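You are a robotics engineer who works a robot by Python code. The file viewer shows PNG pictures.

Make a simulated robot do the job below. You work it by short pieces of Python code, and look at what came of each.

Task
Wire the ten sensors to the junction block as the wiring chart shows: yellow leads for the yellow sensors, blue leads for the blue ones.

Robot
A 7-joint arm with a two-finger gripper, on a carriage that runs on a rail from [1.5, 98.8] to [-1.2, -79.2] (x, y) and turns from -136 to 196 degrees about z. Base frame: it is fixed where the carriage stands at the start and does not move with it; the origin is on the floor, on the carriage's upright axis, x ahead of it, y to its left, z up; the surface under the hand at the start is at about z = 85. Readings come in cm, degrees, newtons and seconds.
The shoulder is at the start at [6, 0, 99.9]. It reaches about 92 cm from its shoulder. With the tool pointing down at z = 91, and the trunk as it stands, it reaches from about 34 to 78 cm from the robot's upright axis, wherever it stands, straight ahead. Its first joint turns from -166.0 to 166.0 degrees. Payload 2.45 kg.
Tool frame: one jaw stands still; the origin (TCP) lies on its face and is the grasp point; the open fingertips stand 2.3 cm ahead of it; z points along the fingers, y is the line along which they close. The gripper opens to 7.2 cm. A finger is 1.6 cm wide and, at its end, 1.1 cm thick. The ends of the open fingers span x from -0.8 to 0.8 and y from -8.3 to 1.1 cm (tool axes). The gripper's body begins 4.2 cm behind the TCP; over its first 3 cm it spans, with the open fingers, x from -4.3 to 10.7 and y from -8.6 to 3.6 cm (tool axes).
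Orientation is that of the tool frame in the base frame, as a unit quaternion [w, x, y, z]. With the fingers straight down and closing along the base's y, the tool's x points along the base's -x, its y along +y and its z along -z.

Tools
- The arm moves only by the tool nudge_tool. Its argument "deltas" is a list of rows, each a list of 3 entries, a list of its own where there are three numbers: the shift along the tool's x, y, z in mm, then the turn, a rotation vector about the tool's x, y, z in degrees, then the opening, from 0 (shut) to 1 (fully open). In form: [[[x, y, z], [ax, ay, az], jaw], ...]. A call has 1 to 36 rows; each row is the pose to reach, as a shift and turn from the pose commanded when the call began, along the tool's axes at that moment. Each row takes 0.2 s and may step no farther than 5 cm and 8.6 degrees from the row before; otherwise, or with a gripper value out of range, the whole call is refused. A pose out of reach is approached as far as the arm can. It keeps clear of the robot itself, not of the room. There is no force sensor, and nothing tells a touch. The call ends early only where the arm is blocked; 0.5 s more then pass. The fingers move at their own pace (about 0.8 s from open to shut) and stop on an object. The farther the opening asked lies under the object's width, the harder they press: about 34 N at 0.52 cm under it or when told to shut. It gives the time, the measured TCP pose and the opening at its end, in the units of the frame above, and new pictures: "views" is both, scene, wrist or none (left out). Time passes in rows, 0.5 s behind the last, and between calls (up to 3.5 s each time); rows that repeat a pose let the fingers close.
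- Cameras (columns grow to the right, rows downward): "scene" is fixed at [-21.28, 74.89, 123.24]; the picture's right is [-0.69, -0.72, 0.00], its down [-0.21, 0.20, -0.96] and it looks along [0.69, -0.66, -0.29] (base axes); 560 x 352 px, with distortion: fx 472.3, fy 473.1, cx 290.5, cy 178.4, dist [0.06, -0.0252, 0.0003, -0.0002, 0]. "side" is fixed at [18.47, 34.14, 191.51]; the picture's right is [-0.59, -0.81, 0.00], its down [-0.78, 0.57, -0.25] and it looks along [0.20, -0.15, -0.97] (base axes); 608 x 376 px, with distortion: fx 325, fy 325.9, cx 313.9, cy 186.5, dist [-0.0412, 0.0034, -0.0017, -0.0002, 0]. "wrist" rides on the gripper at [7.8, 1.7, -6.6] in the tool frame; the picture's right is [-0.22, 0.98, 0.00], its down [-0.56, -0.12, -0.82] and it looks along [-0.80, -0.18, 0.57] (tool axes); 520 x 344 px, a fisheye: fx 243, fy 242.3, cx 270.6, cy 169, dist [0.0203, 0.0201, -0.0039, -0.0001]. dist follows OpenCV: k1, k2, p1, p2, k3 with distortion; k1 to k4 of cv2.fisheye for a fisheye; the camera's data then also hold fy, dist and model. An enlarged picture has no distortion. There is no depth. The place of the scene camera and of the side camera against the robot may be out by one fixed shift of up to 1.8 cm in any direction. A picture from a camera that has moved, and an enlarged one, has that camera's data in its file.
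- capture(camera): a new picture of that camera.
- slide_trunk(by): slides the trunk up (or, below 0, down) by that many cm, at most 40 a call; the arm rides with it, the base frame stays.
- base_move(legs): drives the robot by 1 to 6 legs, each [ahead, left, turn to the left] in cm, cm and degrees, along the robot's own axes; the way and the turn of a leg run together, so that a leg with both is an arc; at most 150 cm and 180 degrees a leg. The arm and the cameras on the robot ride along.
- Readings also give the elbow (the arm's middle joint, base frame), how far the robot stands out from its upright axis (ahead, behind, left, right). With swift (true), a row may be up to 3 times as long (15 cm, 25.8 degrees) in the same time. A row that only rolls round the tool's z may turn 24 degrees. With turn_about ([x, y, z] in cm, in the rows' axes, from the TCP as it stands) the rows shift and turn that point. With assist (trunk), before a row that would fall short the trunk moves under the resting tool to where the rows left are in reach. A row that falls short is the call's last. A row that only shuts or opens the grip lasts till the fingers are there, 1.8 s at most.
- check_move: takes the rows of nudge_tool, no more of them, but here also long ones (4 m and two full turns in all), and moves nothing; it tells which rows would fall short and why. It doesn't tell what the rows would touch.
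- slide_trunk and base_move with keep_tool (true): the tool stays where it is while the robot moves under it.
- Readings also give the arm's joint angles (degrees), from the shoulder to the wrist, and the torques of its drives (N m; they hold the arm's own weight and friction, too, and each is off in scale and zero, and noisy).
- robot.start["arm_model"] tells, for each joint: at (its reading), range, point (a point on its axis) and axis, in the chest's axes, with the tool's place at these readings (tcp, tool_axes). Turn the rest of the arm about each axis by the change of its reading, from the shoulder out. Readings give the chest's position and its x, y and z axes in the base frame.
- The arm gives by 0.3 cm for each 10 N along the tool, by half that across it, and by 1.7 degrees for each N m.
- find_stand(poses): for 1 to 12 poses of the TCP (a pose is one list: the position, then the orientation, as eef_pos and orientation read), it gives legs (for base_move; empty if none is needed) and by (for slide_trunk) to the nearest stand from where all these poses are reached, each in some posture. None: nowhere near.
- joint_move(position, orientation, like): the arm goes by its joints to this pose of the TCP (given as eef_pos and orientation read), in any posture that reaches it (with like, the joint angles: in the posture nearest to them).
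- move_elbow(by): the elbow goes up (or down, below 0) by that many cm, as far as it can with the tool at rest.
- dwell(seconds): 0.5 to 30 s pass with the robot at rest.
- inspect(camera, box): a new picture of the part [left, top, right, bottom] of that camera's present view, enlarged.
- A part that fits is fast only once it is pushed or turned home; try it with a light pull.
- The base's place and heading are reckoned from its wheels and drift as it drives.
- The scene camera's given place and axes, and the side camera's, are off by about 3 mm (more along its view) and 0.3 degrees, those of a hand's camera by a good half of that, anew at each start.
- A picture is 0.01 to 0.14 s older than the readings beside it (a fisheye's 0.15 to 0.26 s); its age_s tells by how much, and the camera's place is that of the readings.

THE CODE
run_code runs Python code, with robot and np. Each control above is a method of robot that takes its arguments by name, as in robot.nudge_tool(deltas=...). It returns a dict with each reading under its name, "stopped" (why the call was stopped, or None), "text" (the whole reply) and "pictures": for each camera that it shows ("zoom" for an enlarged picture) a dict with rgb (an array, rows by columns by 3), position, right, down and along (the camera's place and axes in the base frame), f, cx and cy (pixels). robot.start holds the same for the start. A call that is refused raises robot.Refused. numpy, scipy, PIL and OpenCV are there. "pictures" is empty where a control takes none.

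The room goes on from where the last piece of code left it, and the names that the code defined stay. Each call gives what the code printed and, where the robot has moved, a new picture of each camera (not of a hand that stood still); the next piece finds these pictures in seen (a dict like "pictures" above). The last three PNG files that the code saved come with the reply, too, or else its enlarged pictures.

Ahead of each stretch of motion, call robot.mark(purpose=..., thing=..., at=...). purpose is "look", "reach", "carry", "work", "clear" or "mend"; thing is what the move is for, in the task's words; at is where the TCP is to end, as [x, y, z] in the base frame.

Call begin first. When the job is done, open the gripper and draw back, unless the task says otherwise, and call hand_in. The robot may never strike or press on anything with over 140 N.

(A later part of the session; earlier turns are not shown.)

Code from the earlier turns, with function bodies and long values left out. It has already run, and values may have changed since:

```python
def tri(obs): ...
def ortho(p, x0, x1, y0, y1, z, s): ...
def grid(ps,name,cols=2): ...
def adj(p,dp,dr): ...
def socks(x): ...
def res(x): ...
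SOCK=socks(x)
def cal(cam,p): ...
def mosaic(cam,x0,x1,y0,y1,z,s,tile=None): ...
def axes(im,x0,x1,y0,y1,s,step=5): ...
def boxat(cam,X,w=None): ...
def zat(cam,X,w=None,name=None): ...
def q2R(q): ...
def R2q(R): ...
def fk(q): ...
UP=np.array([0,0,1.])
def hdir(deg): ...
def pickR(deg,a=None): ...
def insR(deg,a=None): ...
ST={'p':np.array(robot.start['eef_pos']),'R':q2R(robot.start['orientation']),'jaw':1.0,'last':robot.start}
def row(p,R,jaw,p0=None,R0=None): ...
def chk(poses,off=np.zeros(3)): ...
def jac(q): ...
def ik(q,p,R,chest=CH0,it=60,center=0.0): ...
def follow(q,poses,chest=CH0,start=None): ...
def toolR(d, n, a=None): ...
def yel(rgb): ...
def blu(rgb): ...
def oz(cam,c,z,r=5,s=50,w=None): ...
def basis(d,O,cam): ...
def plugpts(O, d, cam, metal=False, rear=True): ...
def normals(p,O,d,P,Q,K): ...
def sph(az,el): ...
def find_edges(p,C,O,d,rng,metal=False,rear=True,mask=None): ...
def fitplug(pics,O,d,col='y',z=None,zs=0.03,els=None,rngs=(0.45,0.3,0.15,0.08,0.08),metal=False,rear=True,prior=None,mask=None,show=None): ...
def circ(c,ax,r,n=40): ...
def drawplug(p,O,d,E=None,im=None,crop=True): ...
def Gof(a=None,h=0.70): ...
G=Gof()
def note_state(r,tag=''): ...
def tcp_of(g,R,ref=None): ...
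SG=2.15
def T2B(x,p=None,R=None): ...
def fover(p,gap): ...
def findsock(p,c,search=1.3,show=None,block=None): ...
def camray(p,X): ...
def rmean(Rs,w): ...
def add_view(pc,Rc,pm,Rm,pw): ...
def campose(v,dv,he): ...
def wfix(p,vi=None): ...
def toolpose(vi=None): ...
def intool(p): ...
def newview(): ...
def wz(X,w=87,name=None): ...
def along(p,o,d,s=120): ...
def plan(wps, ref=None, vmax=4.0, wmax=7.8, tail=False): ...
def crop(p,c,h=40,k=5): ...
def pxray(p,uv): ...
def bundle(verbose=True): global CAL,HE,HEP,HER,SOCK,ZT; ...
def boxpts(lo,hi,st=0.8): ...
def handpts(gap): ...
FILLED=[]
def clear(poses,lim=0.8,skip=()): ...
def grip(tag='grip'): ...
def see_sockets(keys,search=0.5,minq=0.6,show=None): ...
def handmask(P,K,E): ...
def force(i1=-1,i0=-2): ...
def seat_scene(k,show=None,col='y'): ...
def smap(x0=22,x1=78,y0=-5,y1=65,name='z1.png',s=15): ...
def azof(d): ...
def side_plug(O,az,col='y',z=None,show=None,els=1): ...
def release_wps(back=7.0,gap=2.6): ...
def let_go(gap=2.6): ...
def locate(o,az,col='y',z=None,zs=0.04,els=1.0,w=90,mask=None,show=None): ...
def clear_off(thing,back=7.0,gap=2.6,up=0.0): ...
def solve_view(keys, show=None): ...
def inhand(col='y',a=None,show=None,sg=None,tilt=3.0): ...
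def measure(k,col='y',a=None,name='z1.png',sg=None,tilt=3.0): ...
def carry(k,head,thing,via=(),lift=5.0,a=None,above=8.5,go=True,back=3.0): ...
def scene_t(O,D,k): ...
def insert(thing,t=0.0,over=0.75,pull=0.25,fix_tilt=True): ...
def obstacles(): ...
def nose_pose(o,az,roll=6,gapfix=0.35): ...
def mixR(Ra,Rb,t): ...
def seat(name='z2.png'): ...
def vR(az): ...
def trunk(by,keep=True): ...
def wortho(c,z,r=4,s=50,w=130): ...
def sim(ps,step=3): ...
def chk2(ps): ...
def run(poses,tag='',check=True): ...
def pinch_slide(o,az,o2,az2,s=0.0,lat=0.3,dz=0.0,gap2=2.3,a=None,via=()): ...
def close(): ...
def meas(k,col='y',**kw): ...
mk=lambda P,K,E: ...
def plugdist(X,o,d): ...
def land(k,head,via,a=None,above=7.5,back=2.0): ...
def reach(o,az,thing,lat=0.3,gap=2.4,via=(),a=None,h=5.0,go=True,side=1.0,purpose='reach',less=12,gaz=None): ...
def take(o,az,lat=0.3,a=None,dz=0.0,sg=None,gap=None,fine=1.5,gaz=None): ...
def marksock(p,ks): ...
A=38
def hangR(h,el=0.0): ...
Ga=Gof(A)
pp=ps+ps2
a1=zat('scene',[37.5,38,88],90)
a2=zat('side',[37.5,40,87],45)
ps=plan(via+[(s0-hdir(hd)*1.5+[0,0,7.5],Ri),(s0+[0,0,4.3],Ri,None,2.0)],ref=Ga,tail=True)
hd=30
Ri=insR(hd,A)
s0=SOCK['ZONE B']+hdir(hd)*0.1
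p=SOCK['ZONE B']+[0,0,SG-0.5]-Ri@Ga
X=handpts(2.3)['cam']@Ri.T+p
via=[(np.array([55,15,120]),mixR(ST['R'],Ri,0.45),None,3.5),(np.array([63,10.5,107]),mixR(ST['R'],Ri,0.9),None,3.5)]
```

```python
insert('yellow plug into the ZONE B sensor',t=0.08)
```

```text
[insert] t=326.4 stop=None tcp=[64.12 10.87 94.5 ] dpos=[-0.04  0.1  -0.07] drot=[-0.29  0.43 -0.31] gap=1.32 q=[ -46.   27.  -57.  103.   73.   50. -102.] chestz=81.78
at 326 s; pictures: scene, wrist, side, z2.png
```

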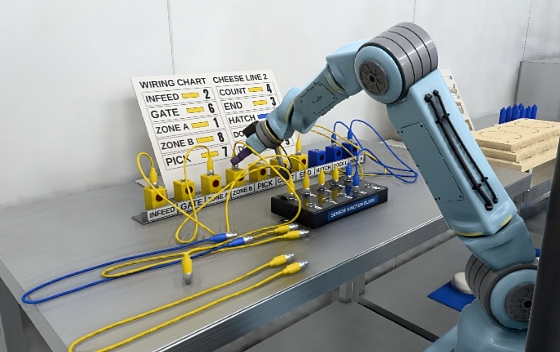

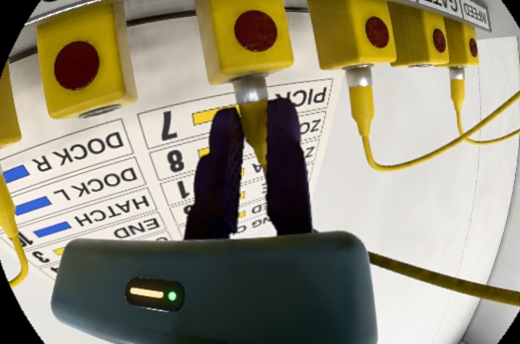

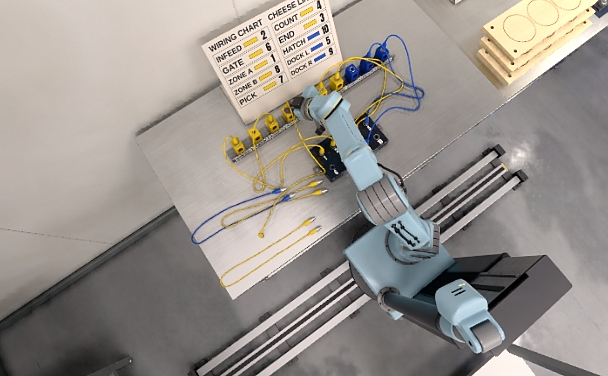

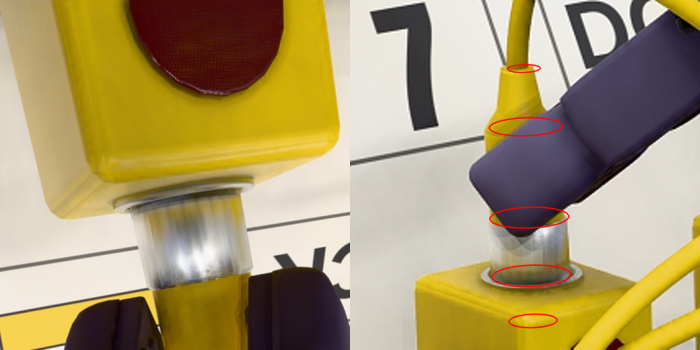

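```python
FILLED.append('ZONE B')
def clear_up(thing,back=3.4,up1=1.2,up2=8.0,gap=2.4,side=0.0,go=True):
    R0=ST['R']; b=ST['p']+R0@G+R0[:,1]*0.3-R0[:,2]*back+[0,0,up1]; b2=b+[0,0,up2]-R0[:,2]*0.8+R0[:,1]*side
    lg=let_go(gap); sv=dict(ST); ST['p'],ST['R'],ST['jaw']=lg[-1]
    ps=plan([(b,R0,None,2.2),(b2,R0,None,3.2)]); ST.update(sv)
    print({k:v for k,v in clear(ps[1:],1.5).items() if k[0] not in('fix','mov')})
    if go: robot.mark(purpose='clear',thing=thing,at=tcp_of(b2,R0)); run(lg+ps,'clear',check=False)
clear_up('yellow plug in the ZONE B sensor',side=-0.5)
a1=zat('scene',[37.5,41.5,87.5],40); a2=zat('side',[37.5,41.5,87],30); grid([a1,a2],'z2.png',2)
smap(22,78,-15,65,'z1.png',12)
```

```text
{('cam', 'plug2'): (1.17, 0)}
[clear] t=328.4 stop=None tcp=[ 61.29   9.05 106.46] dpos=[-0.11  0.1   0.11] drot=[ 0.01  0.09 -0.2 ] gap=2.43 q=[-54.  18. -67.  94.  50.  57. -83.] chestz=81.74
at 328 s; pictures: scene, wrist, side, z2.png, z1.png
```

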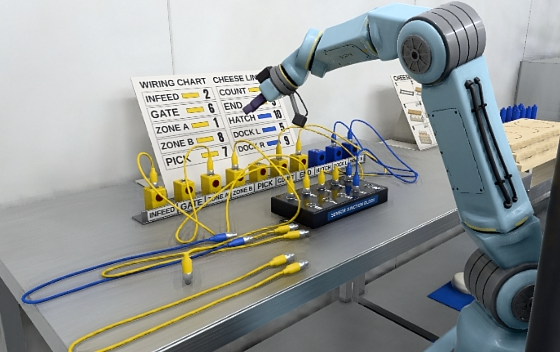

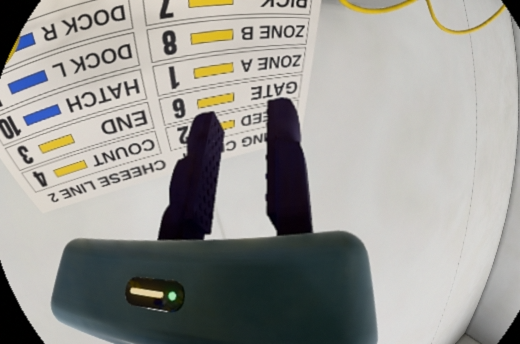

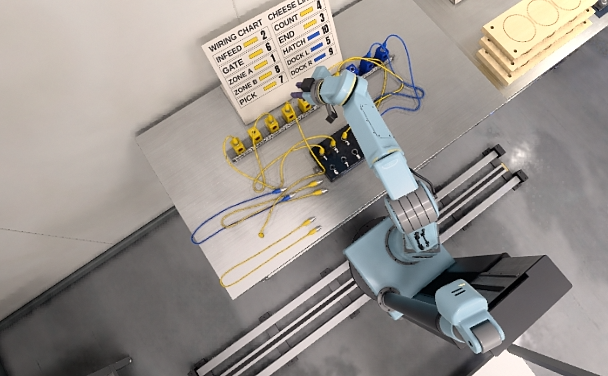

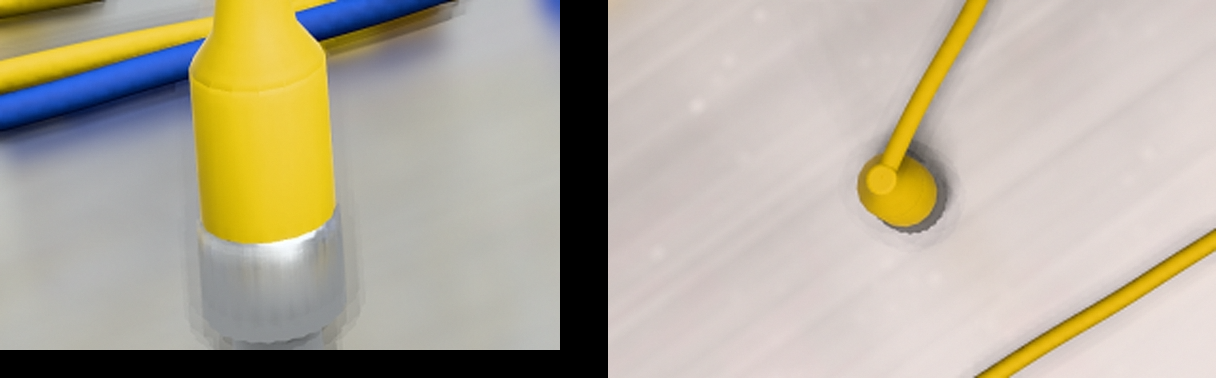

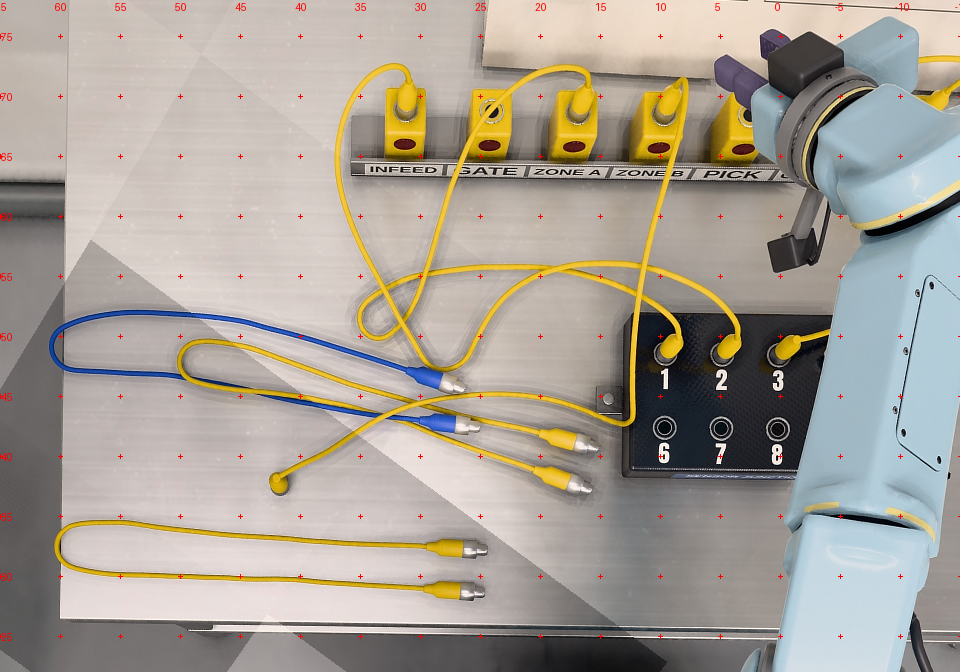

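```python
a1=zat('scene',[37.5,41.7,86.5],55); a2=zat('side',[37.5,41.7,87],30)
sh=[]; O0=np.array([37.3,41.6,ZT+0.9])
grid([drawplug(a1,O0,-UP,crop=False),drawplug(a2,O0,-UP,crop=False)],'z1.png',2)
```

```text
at 328 s; pictures: z1.png
```

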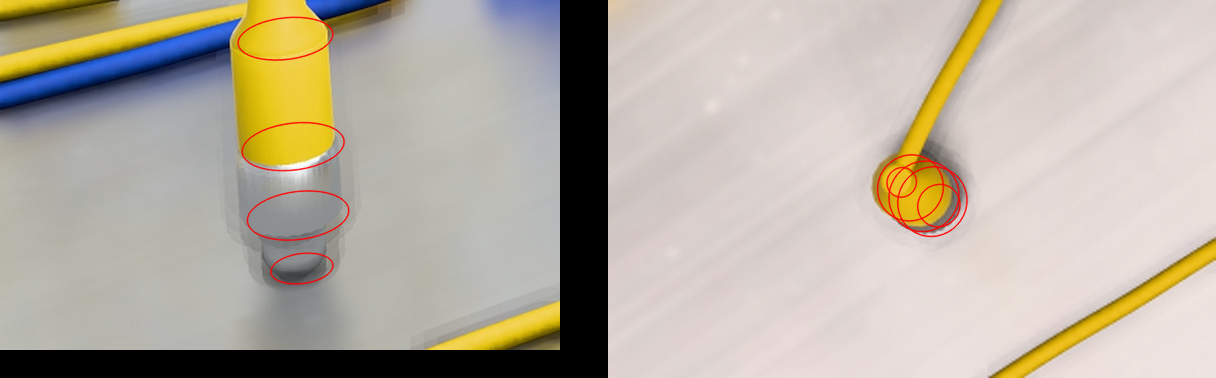

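```python
A=50; Ga=Gof(A); hd=-20; Ri=insR(hd,A); O=np.array([37.35,41.7,ZT+0.9]); g=O+[0,0,SG]
fin=[(g+Ri[:,1]*0.5-Ri@Ga,Ri,2.8/7.2)]; print('grasp',clear(fin,3))
hv=g+Ri[:,1]*0.5-hdir(hd)*2.6+[0,0,2.6]
ps=plan([(np.array([49,25,107]),mixR(ST['R'],Ri,0.45),2.8),(np.array([36,40.5,98]),mixR(ST['R'],Ri,0.95)),(hv,Ri,None,2.2)],ref=Ga,tail=True)
print(len(ps),clear(ps,2.0)); 
assert chk2(ps+fin) and clear(fin,3)[('cam','table')][0]>0.9
robot.mark(purpose='reach',thing='free plug of the ZONE B lead',at=tcp_of(g,Ri,Ga)); run(ps,'reach'); newview()
sh=[]; p=wz(O+[0,0,1.8],90); a1=zat('scene',O+[0,0,1.6],55)
pri=lambda o,d:np.array([(o[2]-ZT-0.9)/0.03,d[0]/0.03,d[1]/0.03])
O2,d2,qq=fitplug([p],O,-UP,col='y',prior=pri,rngs=(0.5,0.35,0.2,0.1,0.06),show=sh); print(O2,d2,qq)
grid([sh[0],drawplug(a1,O2,d2,crop=False)],'z1.png',2)
```

```text
grasp {('cam', 'table'): (2.18, 0), ('fix', 'table'): (1.9, 0), ('mov', 'table'): (1.9, 0)}
18 {}
every row is in reach
[reach] t=333.4 stop=None tcp=[33.9  44.25 91.83] dpos=[-0.12  0.03  0.07] drot=[ 0.04 -0.15  0.28] gap=2.85 q=[-86.  26. -22.  92. -56.  76.  80.] chestz=81.8
[37.53 41.63 85.89] [ 0.02 -0.01 -1.  ] (49, 0.16)
at 333 s; pictures: scene, wrist, side, z1.png
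```

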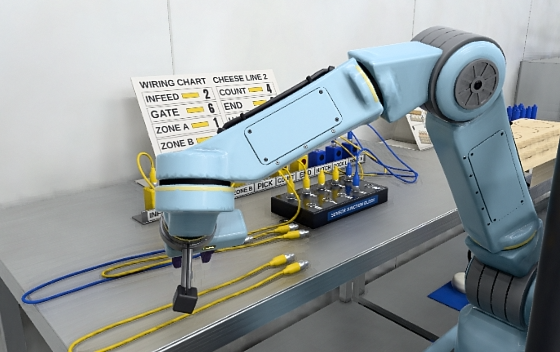

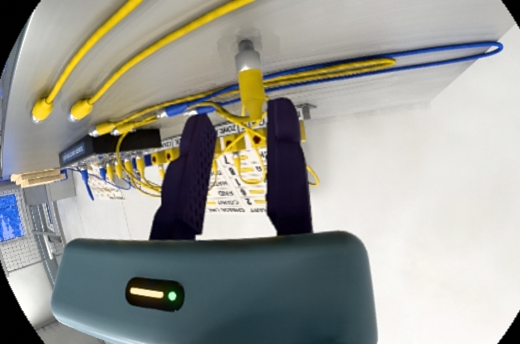

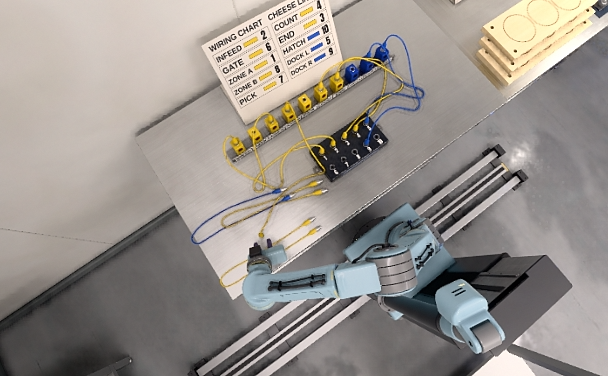

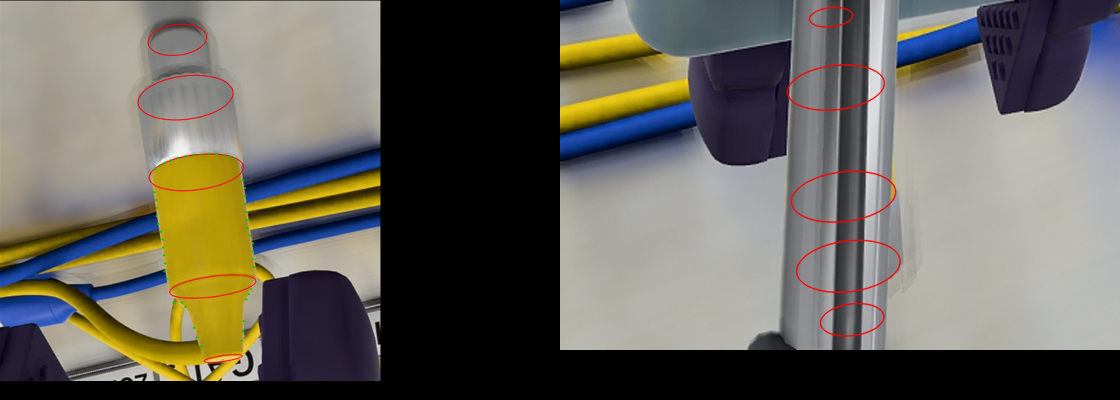

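```python
O=np.array([37.42,41.665,ZT+0.9]); g=O+[0,0,SG]; ty=Ri[:,1]
ps=plan([(g+ty*0.45-hdir(hd)*1.0+[0,0,0.4],Ri,None,1.5),(g+ty*0.3,Ri,None,0.8)],ref=Ga)
pe=g+ty*0.06-Ri@Ga
run(ps+[(pe,Ri,2.8/7.2),(pe,Ri,2.8/7.2),(pe,Ri,0.0)],'take',check=False)
```

```text
[take] t=335.5 stop=None tcp=[36.32 42.98 89.22] dpos=[-0.06  0.1   0.06] drot=[ 0.01 -0.15  0.03] gap=1.32 q=[-83.  27. -22.  96. -55.  70.  83.] chestz=81.8
at 336 s; pictures: scene, wrist, side
```

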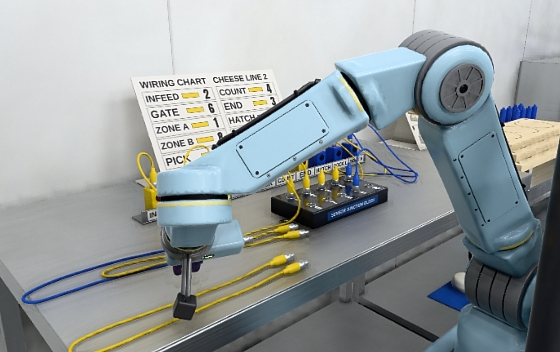

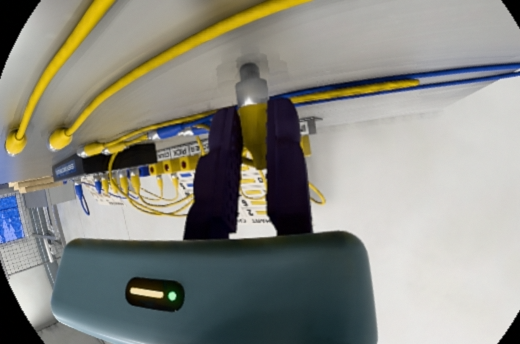

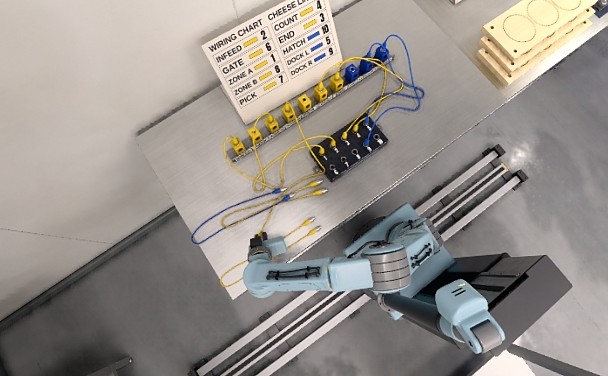

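```python
g=ST['p']+ST['R']@Ga
ps=plan([(g+[0.3,-0.3,5],ST['R'],None,2.5),(np.array([39,30,115]),insR(-12,A-10)),(np.array([40,10,129]),insR(0,A-15)),(np.array([42,-12,127]),insR(8,A-15))],ref=Ga,tail=True)
print(len(ps),clear(ps,2)); assert chk2(ps)
robot.mark(purpose='carry',thing='ZONE B lead to port 8, slack behind the block',at=tcp_of(SOCK[8]+[0,0,SG],insR(0,A),Ga)); run(ps,'high')
a1=zat('scene',[52,2,102],200); a2=zat('side',[52,2,96],150); grid([a1,a2],'z1.png',2)
```

```text
23 {}
every row is in reach
[high] t=340.5 stop=None tcp=[ 40.23 -11.41 127.84] dpos=[-0.05  0.09  0.11] drot=[ 0.14 -0.18  0.21] gap=1.32 q=[-84. -41. -36.  80. -80.  95.  -9.] chestz=81.79
at 341 s; pictures: scene, wrist, side, z1.png
```

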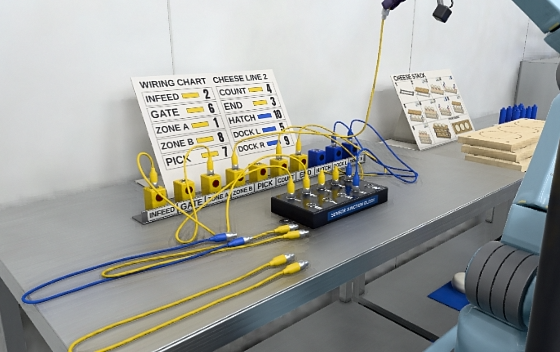

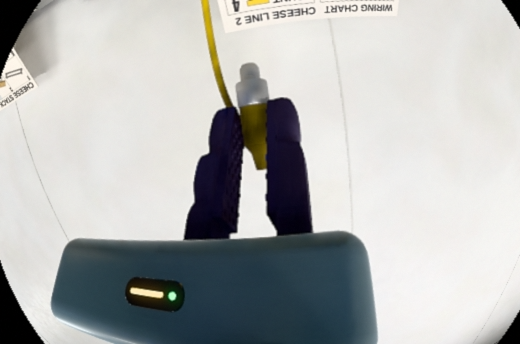

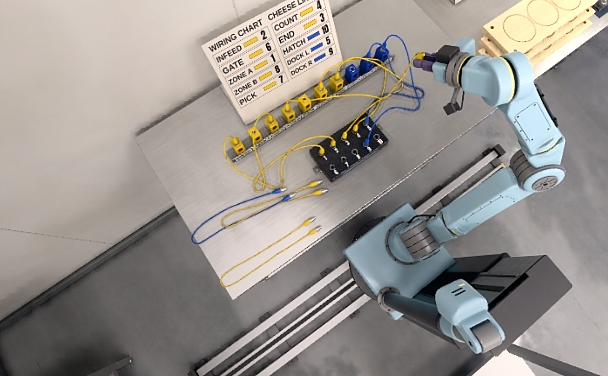

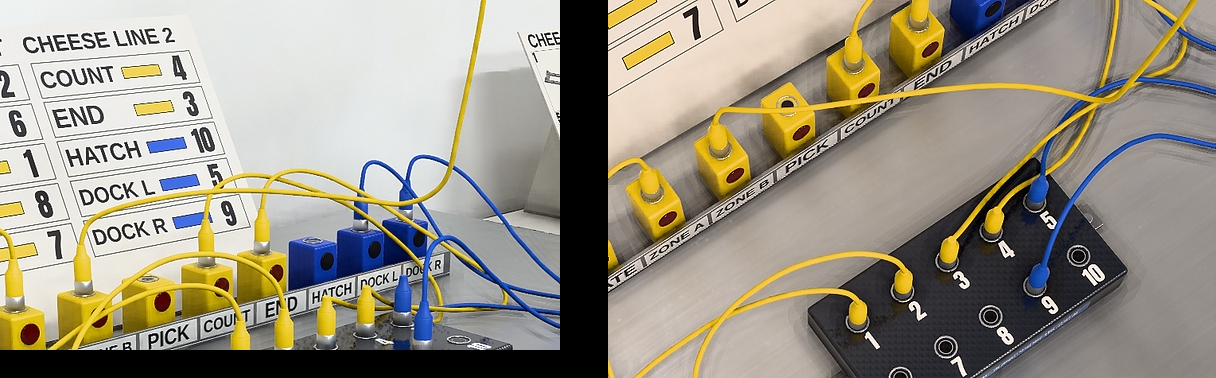

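```python
via=[(np.array([49.5,-7.5,118]),insR(6,A-13),None,3.2),(np.array([52,-3,106]),insR(3,A-8),None,3.2)]
land(8,0,via,a=A,above=8.0,back=-1.0)
meas(8,'y',a=A)
```

```text
rows 17 way {} seated {('mov', 'plug9'): (0.57, 0)}
[carry] t=344.5 stop=None tcp=[40.38  1.94 94.1 ] dpos=[0.06 0.06 0.04] drot=[0.   0.01 0.  ] gap=1.32 q=[-96. -43. -52. 137. -94.  71.  58.] chestz=81.78
 sock 8 [-0.13  0.01  0.  ] 0.52 1.0 used
 sock 7 [-0.14 -0.05  0.  ] 0.519 1.0 used
 sock 10 [-0.14  0.16  0.  ] 0.517 1.0 used
 sock 6 [-0.16 -0.12  0.  ] 0.52 1.0 used
 view dv [-0.01  0.02  0.08 -0.   -0.   -0.04] true-cmd [0.04 0.06 0.16] res 1.1
 in hand: s 2.14 n -0.263 y -0.637 tilt n,y [1.19 0.62] (47, 0.18)
 collar-socket [-0.08  0.17  2.32] tip [-0.06  0.18  1.42] axis [0.021, 0.011, -1.0]
 scene t 0.2 14.3 5.6
at 345 s; pictures: scene, wrist, side, z1.png
```

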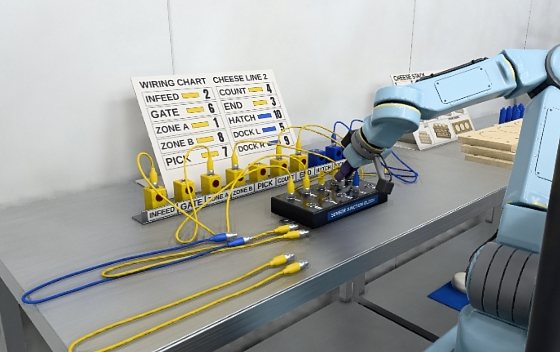

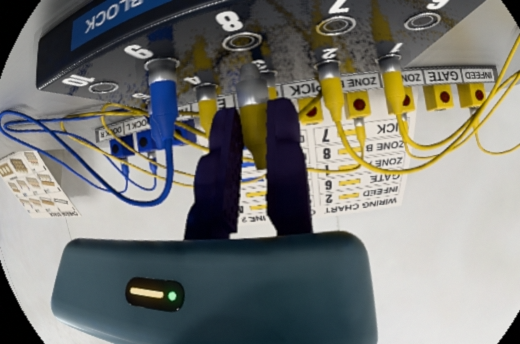

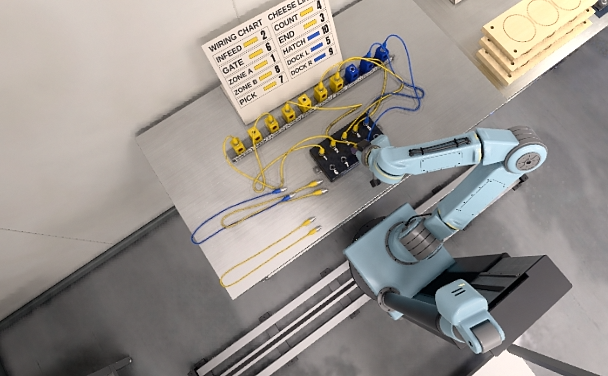

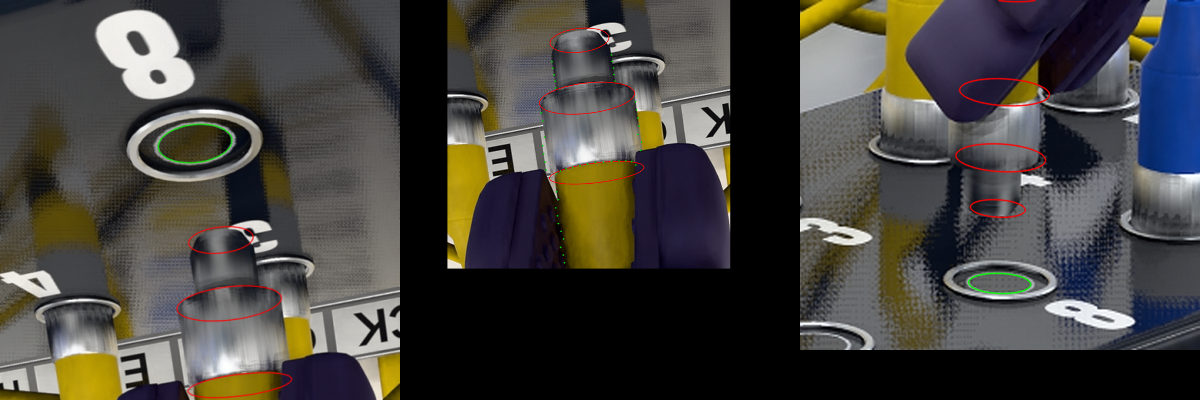

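```python
insert('ZONE B lead into port 8',t=0.16)
```

```text
[insert] t=347.6 stop=None tcp=[40.32  1.83 92.  ] dpos=[ 0.09  0.1  -0.04] drot=[0.22 0.12 0.08] gap=1.32 q=[-97. -43. -55. 140. -97.  69.  62.] chestz=81.69
at 348 s; pictures: scene, wrist, side, z2.png
```

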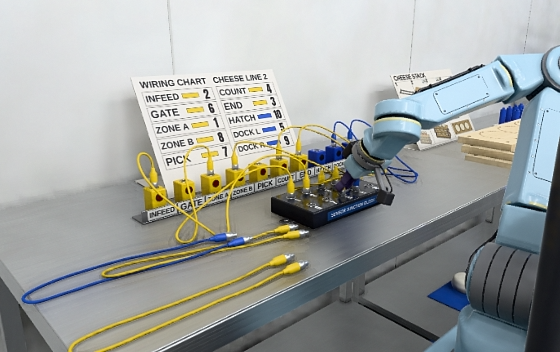

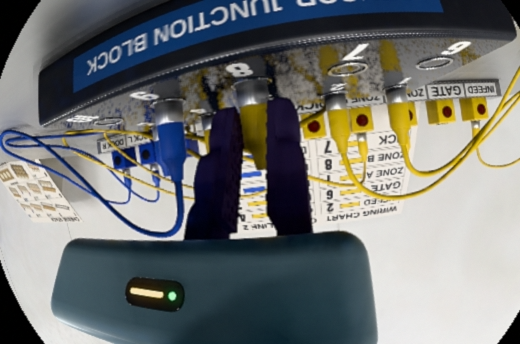

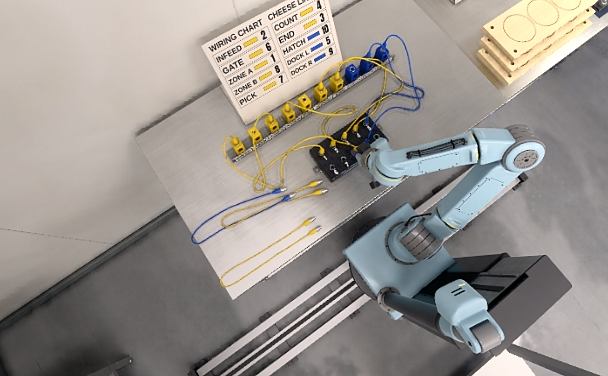

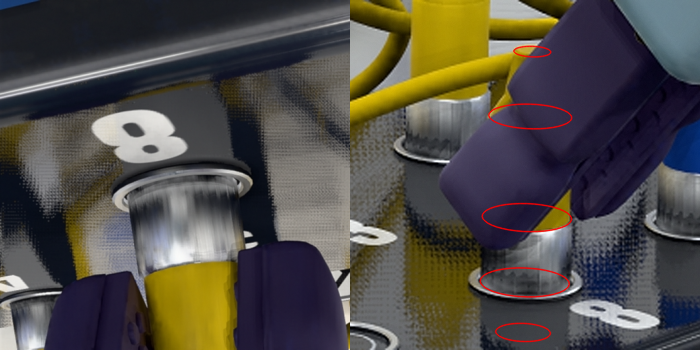

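```python
FILLED.append(8)
clear_off('yellow plug in port 8',back=6,gap=2.2,up=1.0)
smap(22,78,-35,65,'z1.png',11)
a1=zat('scene',[52,3,92],170); a2=zat('side',[53,2,90],130); grid([a1,a2],'z2.png',2)
```

```text
[clear] t=349.3 stop=None tcp=[36.11  2.02 97.72] dpos=[-0.27 -0.01  0.09] drot=[ 0.15  0.12 -0.07] gap=2.24 q=[-90. -44. -40. 136. -88.  79.  52.] chestz=81.79
at 349 s; pictures: scene, wrist, side, z1.png, z2.png
```

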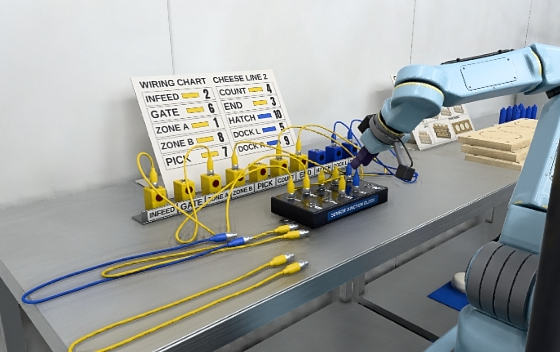

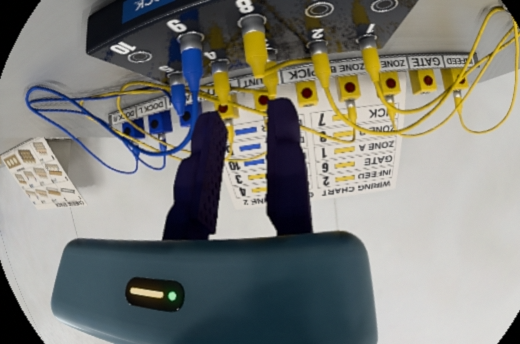

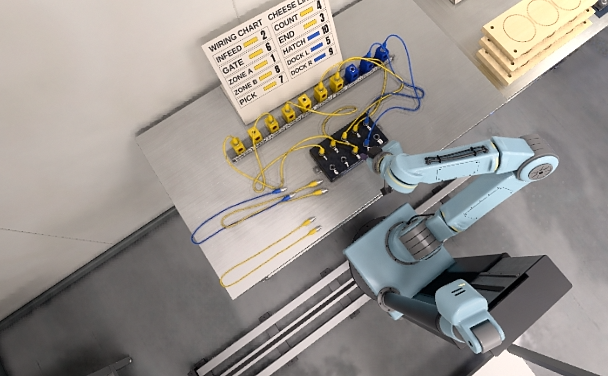

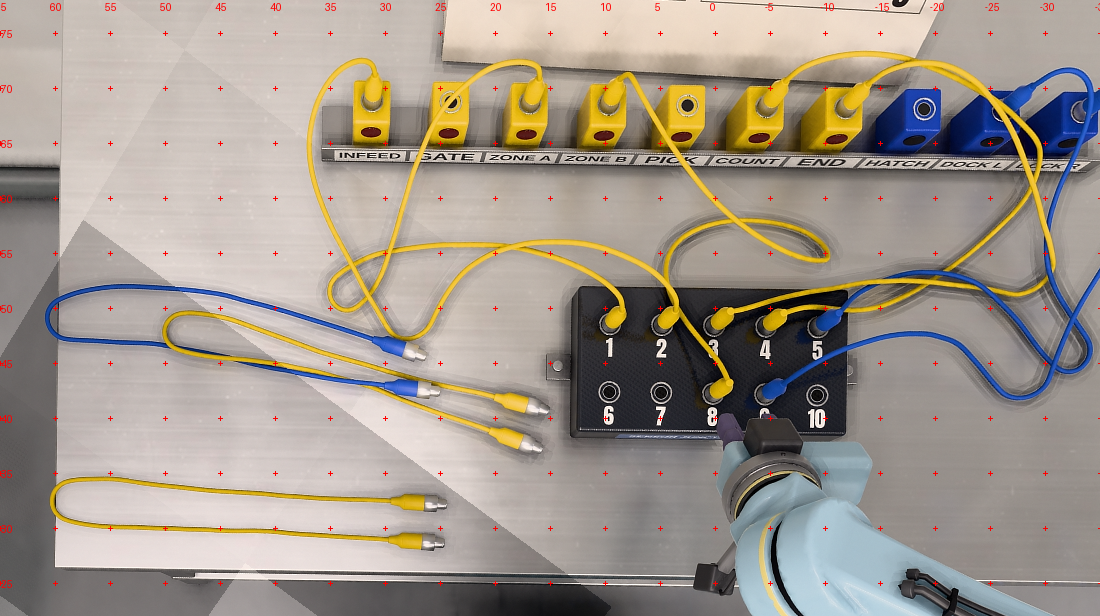

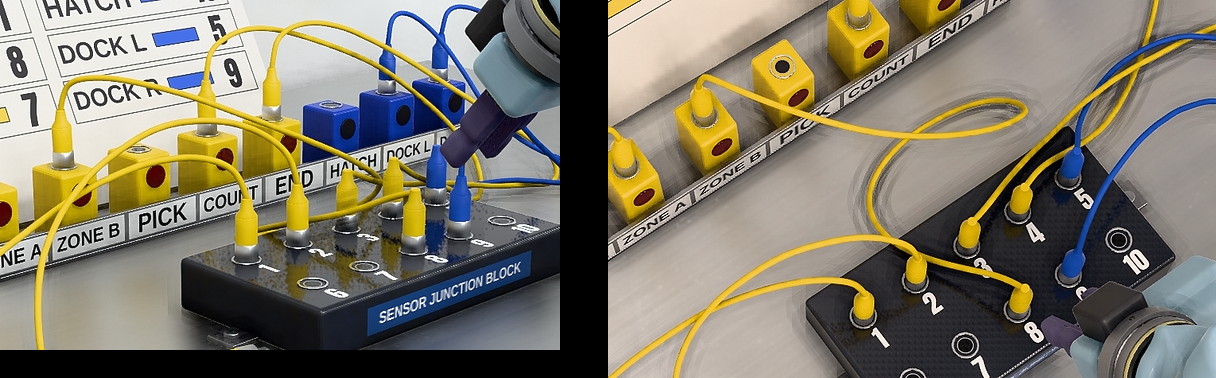

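```python
sh=[]
o,d=side_plug([41,16],-104,'y',show=sh); az=azof(d)
ob,db=side_plug([37.7,16.7],-110,'y',show=sh)
grid(sh,'z1.png',2)
A=45; Ga=Gof(A)
print('lateral gap at G',np.cross(d,(ob-SG*db)-(o-SG*d))[2], 'at collar',np.cross(d,ob-o)[2])
ps=reach(o,az,'yellow lead for PICK',lat=0.25,gap=2.2,via=[(np.array([35.5,9,100]),mixR(ST['R'],pickR(az),0.45))],go=False,side=0.5)
chk2(ps); sim(ps,3)
```

```text
side [40.89 16.05 85.75] -104.6 (49, 0.12)
side [37.47 16.63 85.75] -109.8 (49, 0.18)
lateral gap at G -3.253648559844437 at collar -3.449270637596213
rows 18 way {} grasp {}
every row is in reach
[36.  4. 99.] [-94. -38. -40. 126. -76.  89.  27.] 0.0
[ 36.   8. 100.] [-101.  -28.  -48.  116.  -69.  101.    1.] 0.0
[37. 12. 99.] [-116.  -15.  -69.  108.  -61.  107.  -28.] 0.0
[40. 17. 96.] [-162.  -22. -108.   98.  -73.  123.  -47.] 0.01
[41. 18. 92.] [-164.  -39. -104.   97. -106.  156.  -67.] 6.31
[41. 18. 91.] [-164.  -41. -106.   98. -115.  164.  -73.] 7.96
[41. 18. 90.] [-164.  -43. -105.   99. -116.  164.  -71.] 7.88
at 349 s; pictures: scene, wrist, side, z1.png
```

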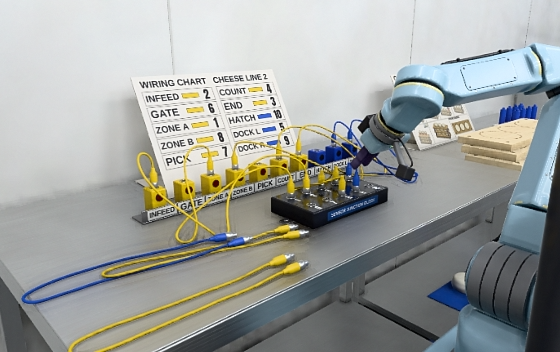

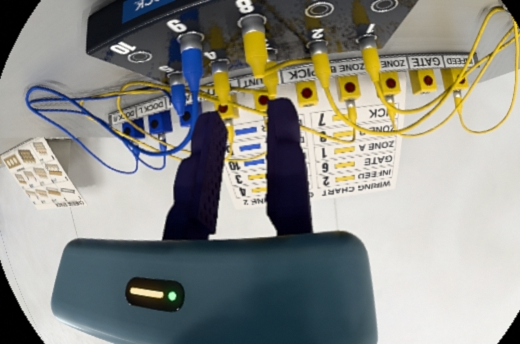

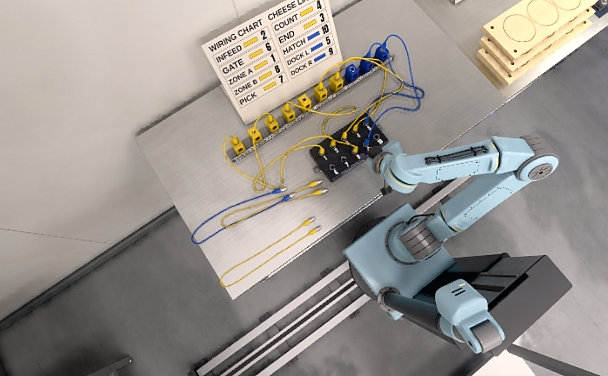

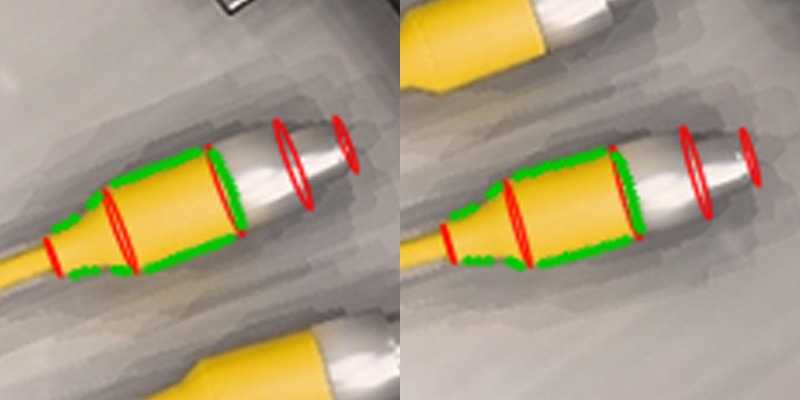

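```python
for v1,v2 in[(([32.5,13,101],0.35),([35,22,102],0.7)),(([31,15,101],0.3),([33,25,102],0.62))]:
    via=[(np.array(v1[0],float),mixR(ST['R'],pickR(az,33),v1[1])),(np.array(v2[0],float),mixR(ST['R'],pickR(az,33),v2[1]))]
    ps=reach(o,az,'yellow lead for PICK',lat=0.25,gap=2.2,via=via,go=False,side=0.5)
    chk2(ps); sim(ps,3)
print(ST['last']['elbow'])
```

```text
rows 18 way {} grasp {}
every row is in reach
[34.  8. 99.] [-96. -36. -36. 127. -74.  90.  32.] 0.0
[ 33.  15. 101.] [-107.  -24.  -45.  114.  -64.   99.    7.] 0.0
[ 34.  21. 102.] [-119.    2.  -76.   98.  -44.  105.  -36.] 0.0
[38. 20. 99.] [-93.  20. -69.  93. -38. 113. -79.] 0.0
[41. 18. 92.] [-82.  32. -62.  97. -41. 110. -93.] 0.0
[41. 18. 91.] [-81.  35. -62.  97. -43. 111. -93.] 0.0
[41. 18. 90.] [-80.  36. -61.  97. -41. 109. -92.] 0.0
rows 18 way {} grasp {}
every row is in reach
[33.  9. 99.] [-96. -35. -33. 128. -74.  89.  38.] 0.0
[ 31.  19. 101.] [-109.  -20.  -44.  112.  -60.   97.   12.] 0.0
[ 33.  25. 102.] [-113.    7.  -69.   96.  -39.  105.  -35.] 0.0
[38. 21. 98.] [-91.  19. -65.  94. -38. 111. -75.] 0.0
[41. 18. 92.] [-80.  30. -59.  97. -43. 111. -91.] 0.0
[41. 18. 91.] [-80.  34. -59.  97. -44. 112. -92.] 0.0
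[41. 18. 90.] [-79.  35. -58.  97. -43. 110. -91.] 0.0
[8.26, -26.04, 113.03]
at 349 s; pictures: scene, wrist, side
```

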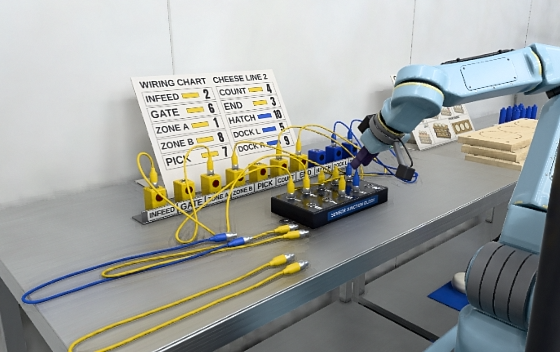

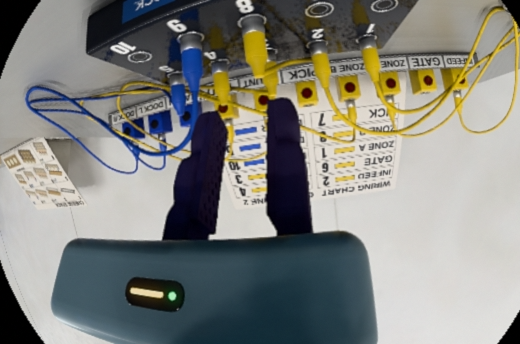

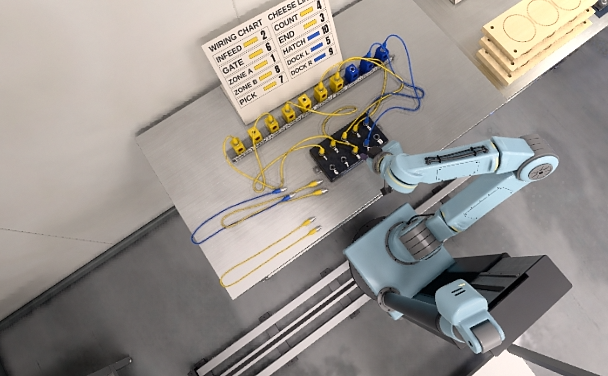

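```python
via=[(np.array([32.5,13,101.]),mixR(ST['R'],pickR(az,33),0.35)),(np.array([35,22,102.]),mixR(ST['R'],pickR(az,33),0.7))]
reach(o,az,'yellow lead for PICK',lat=0.25,gap=2.2,via=via,side=0.5)
sh=[]; o,d=locate(o,az,'y',show=sh); az=azof(d); ob,db=locate(ob,azof(db),'y',show=sh); grid(sh,'z1.png',2)
print('lateral gap at G',np.cross(d,(ob-SG*db)-(o-SG*d))[2])
```

```text
rows 18 way {} grasp {}
[reach] t=353.5 stop=None tcp=[40.17 19.47 92.37] dpos=[-0.09 -0.06  0.13] drot=[-0.17  0.22  0.  ] gap=2.24 q=[-80.  34. -60.  97. -44. 112. -92.] chestz=81.76
wrist [41.05 16.04 85.72] -104.6 el -0.1 (38, 0.12) moved [ 0.16 -0.01 -0.02]
wrist [37.56 16.63 85.73] -110.5 el -0.5 (38, 0.13) moved [ 0.09 -0.   -0.02]
lateral gap at G -3.3015360821256308
at 353 s; pictures: scene, wrist, side, z1.png
```

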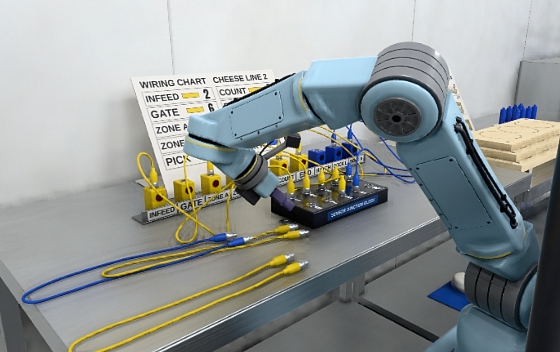

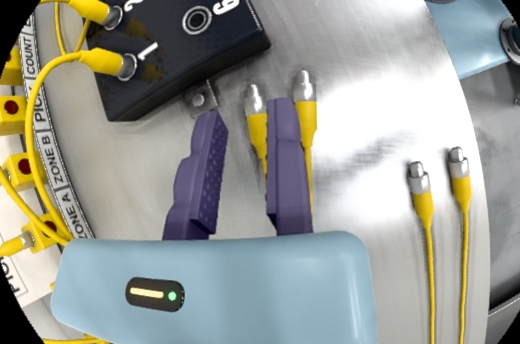

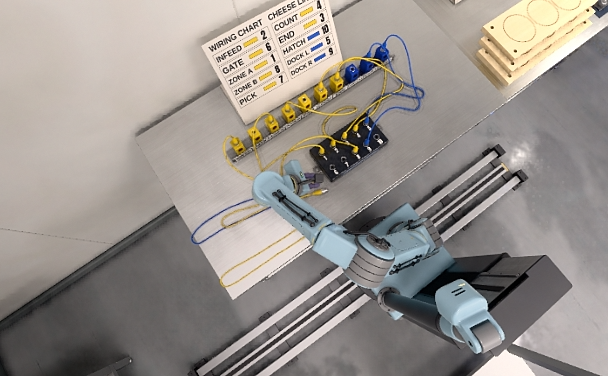

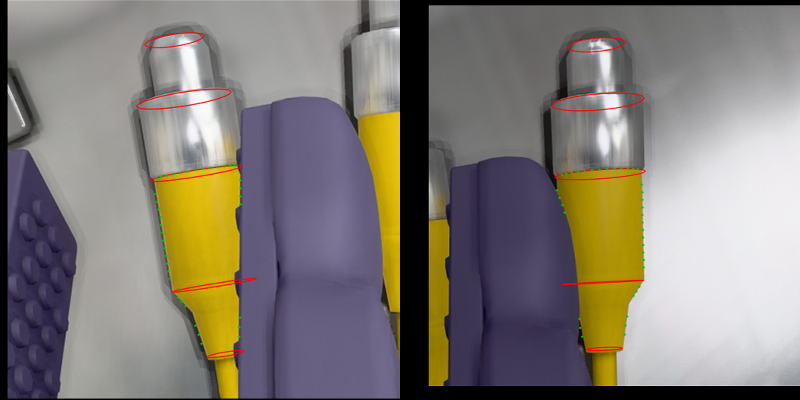

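```python
take(o,az,lat=0.25)
hd=12; Ri=insR(hd); R0=ST['R']
viaP=[(np.array([45,16,103.]),mixR(R0,Ri,0.25)),(np.array([55,9,109.]),mixR(R0,Ri,0.65))]
carry('PICK',hd,'yellow lead to the PICK sensor',via=viaP,lift=6,above=10,back=1.0,go=False)
```

```text
take {}
[take] t=355.9 stop=None tcp=[40.85 19.61 87.46] dpos=[-0.06  0.22  0.22] drot=[-0.19  0.07  0.05] gap=1.31 q=[-78.  38. -58. 100. -37. 103. -87.] chestz=81.76
rows 22 way {} seated {}
at 356 s; pictures: scene, wrist, side
```

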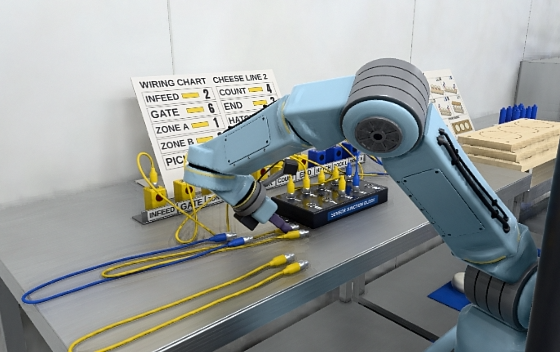

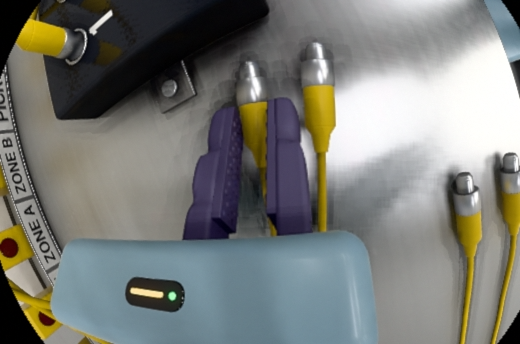

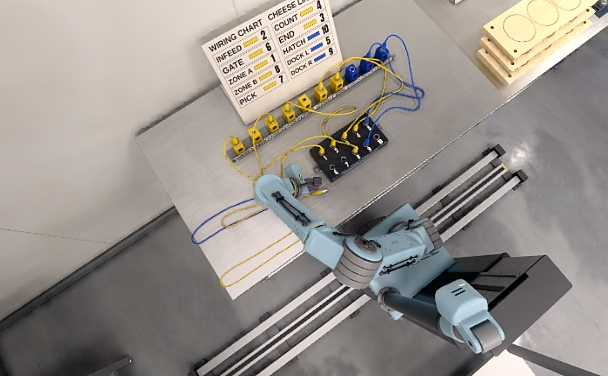

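```python
carry('PICK',hd,'yellow lead to the PICK sensor',via=viaP,lift=6,above=10,back=1.0)
meas('PICK','y')
```

```text
rows 22 way {} seated {}
[carry] t=360.5 stop=None tcp=[64.22  4.6  96.77] dpos=[-0.13 -0.01  0.18] drot=[-0.05 -0.3  -0.11] gap=1.31 q=[-46.  25. -59.  99.  52.  40. -68.] chestz=81.76
 sock PICK [-0.31 -0.01  0.  ] 0.514 1.0 used
 view dv [ 0.05  0.01  0.1   0.   -0.02  0.  ] true-cmd [ 0.02 -0.01  0.22] res 1.5
 in hand: s 2.24 n 0.053 y -0.64 tilt n,y [ 0.12 -0.11] (41, 0.08)
 collar-socket [0.16 0.1  2.29] tip [0.17 0.09 1.39] axis [0.006, -0.002, -1.0]
 scene t 0.06 19.0 4.4
at 361 s; pictures: scene, wrist, side, z1.png
```

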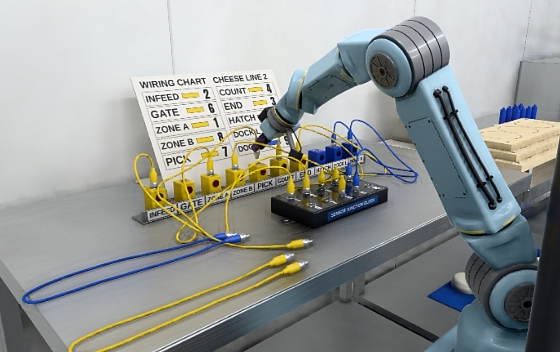

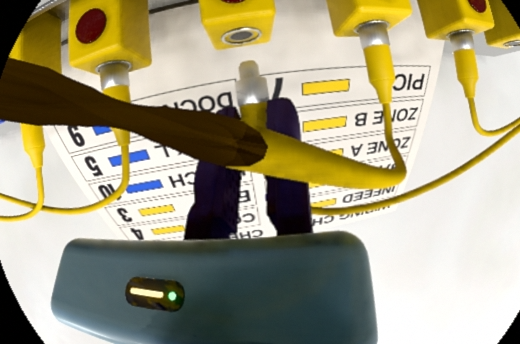

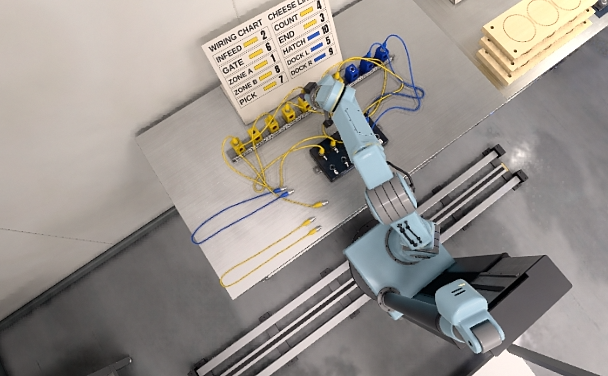

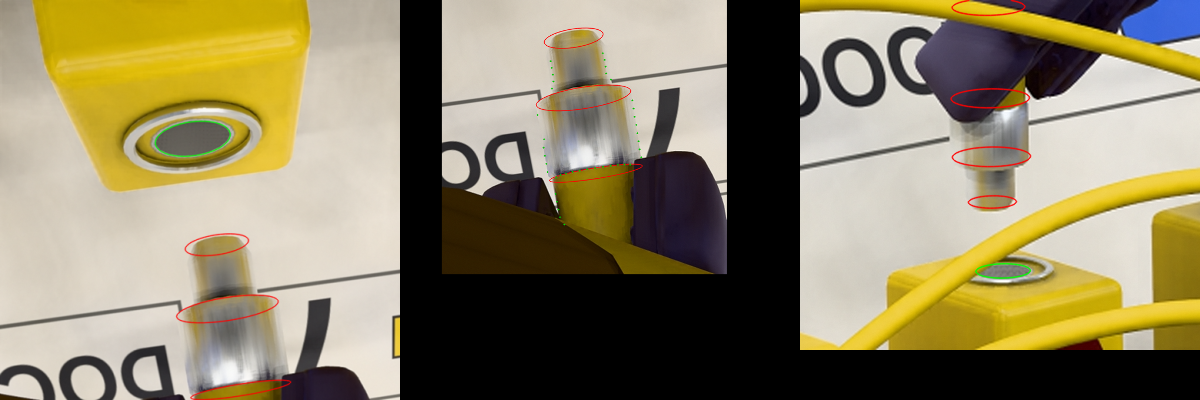

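```python
insert('yellow plug into the PICK sensor',t=0.06)
```

```text
[insert] t=363.1 stop=None tcp=[64.    4.64 94.49] dpos=[-0.12  0.12 -0.07] drot=[-0.12 -0.05 -0.  ] gap=1.31 q=[-44.  25. -57. 102.  57.  38. -72.] chestz=81.8
at 363 s; pictures: scene, wrist, side, z2.png
```

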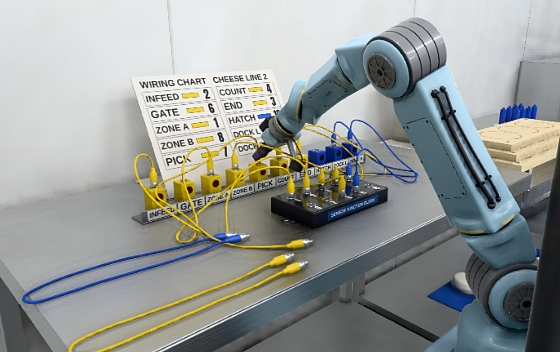

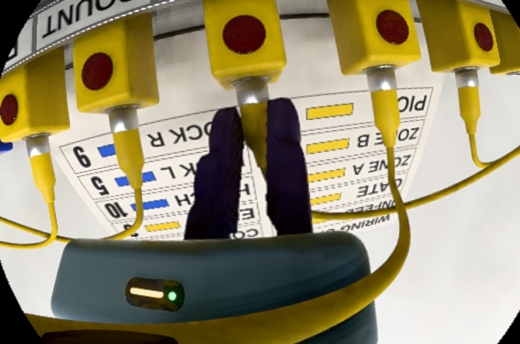

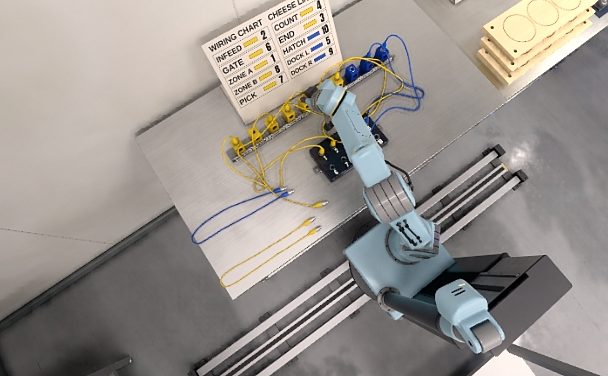

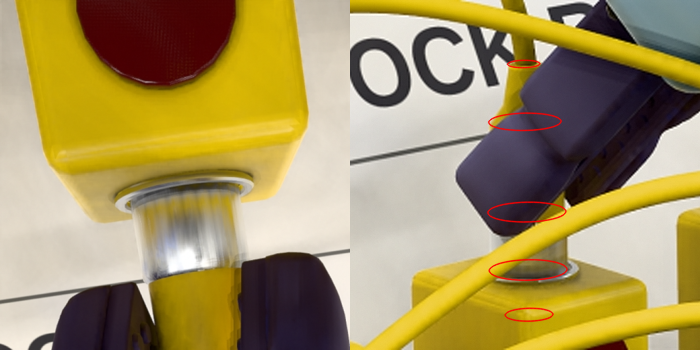

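```python
FILLED.append('PICK')
clear_up('yellow plug in the PICK sensor',back=3.8,up1=0.6,up2=7.5,side=-0.3)
smap(22,78,-15,65,'z1.png',12)
a1=zat('scene',[52,24,92],190); a2=zat('side',[48,27,88],120); grid([a1,a2],'z2.png',2)
```

```text
{('cam', 'plug2'): (1.07, 0), ('cam', 'plug3'): (1.13, 0)}
[clear] t=365.2 stop=None tcp=[ 60.87   3.84 106.09] dpos=[-0.07 -0.    0.17] drot=[-0.08 -0.04 -0.11] gap=2.43 q=[-56.  18. -71.  93.  32.  51. -56.] chestz=81.84
at 365 s; pictures: scene, wrist, side, z1.png, z2.png
```

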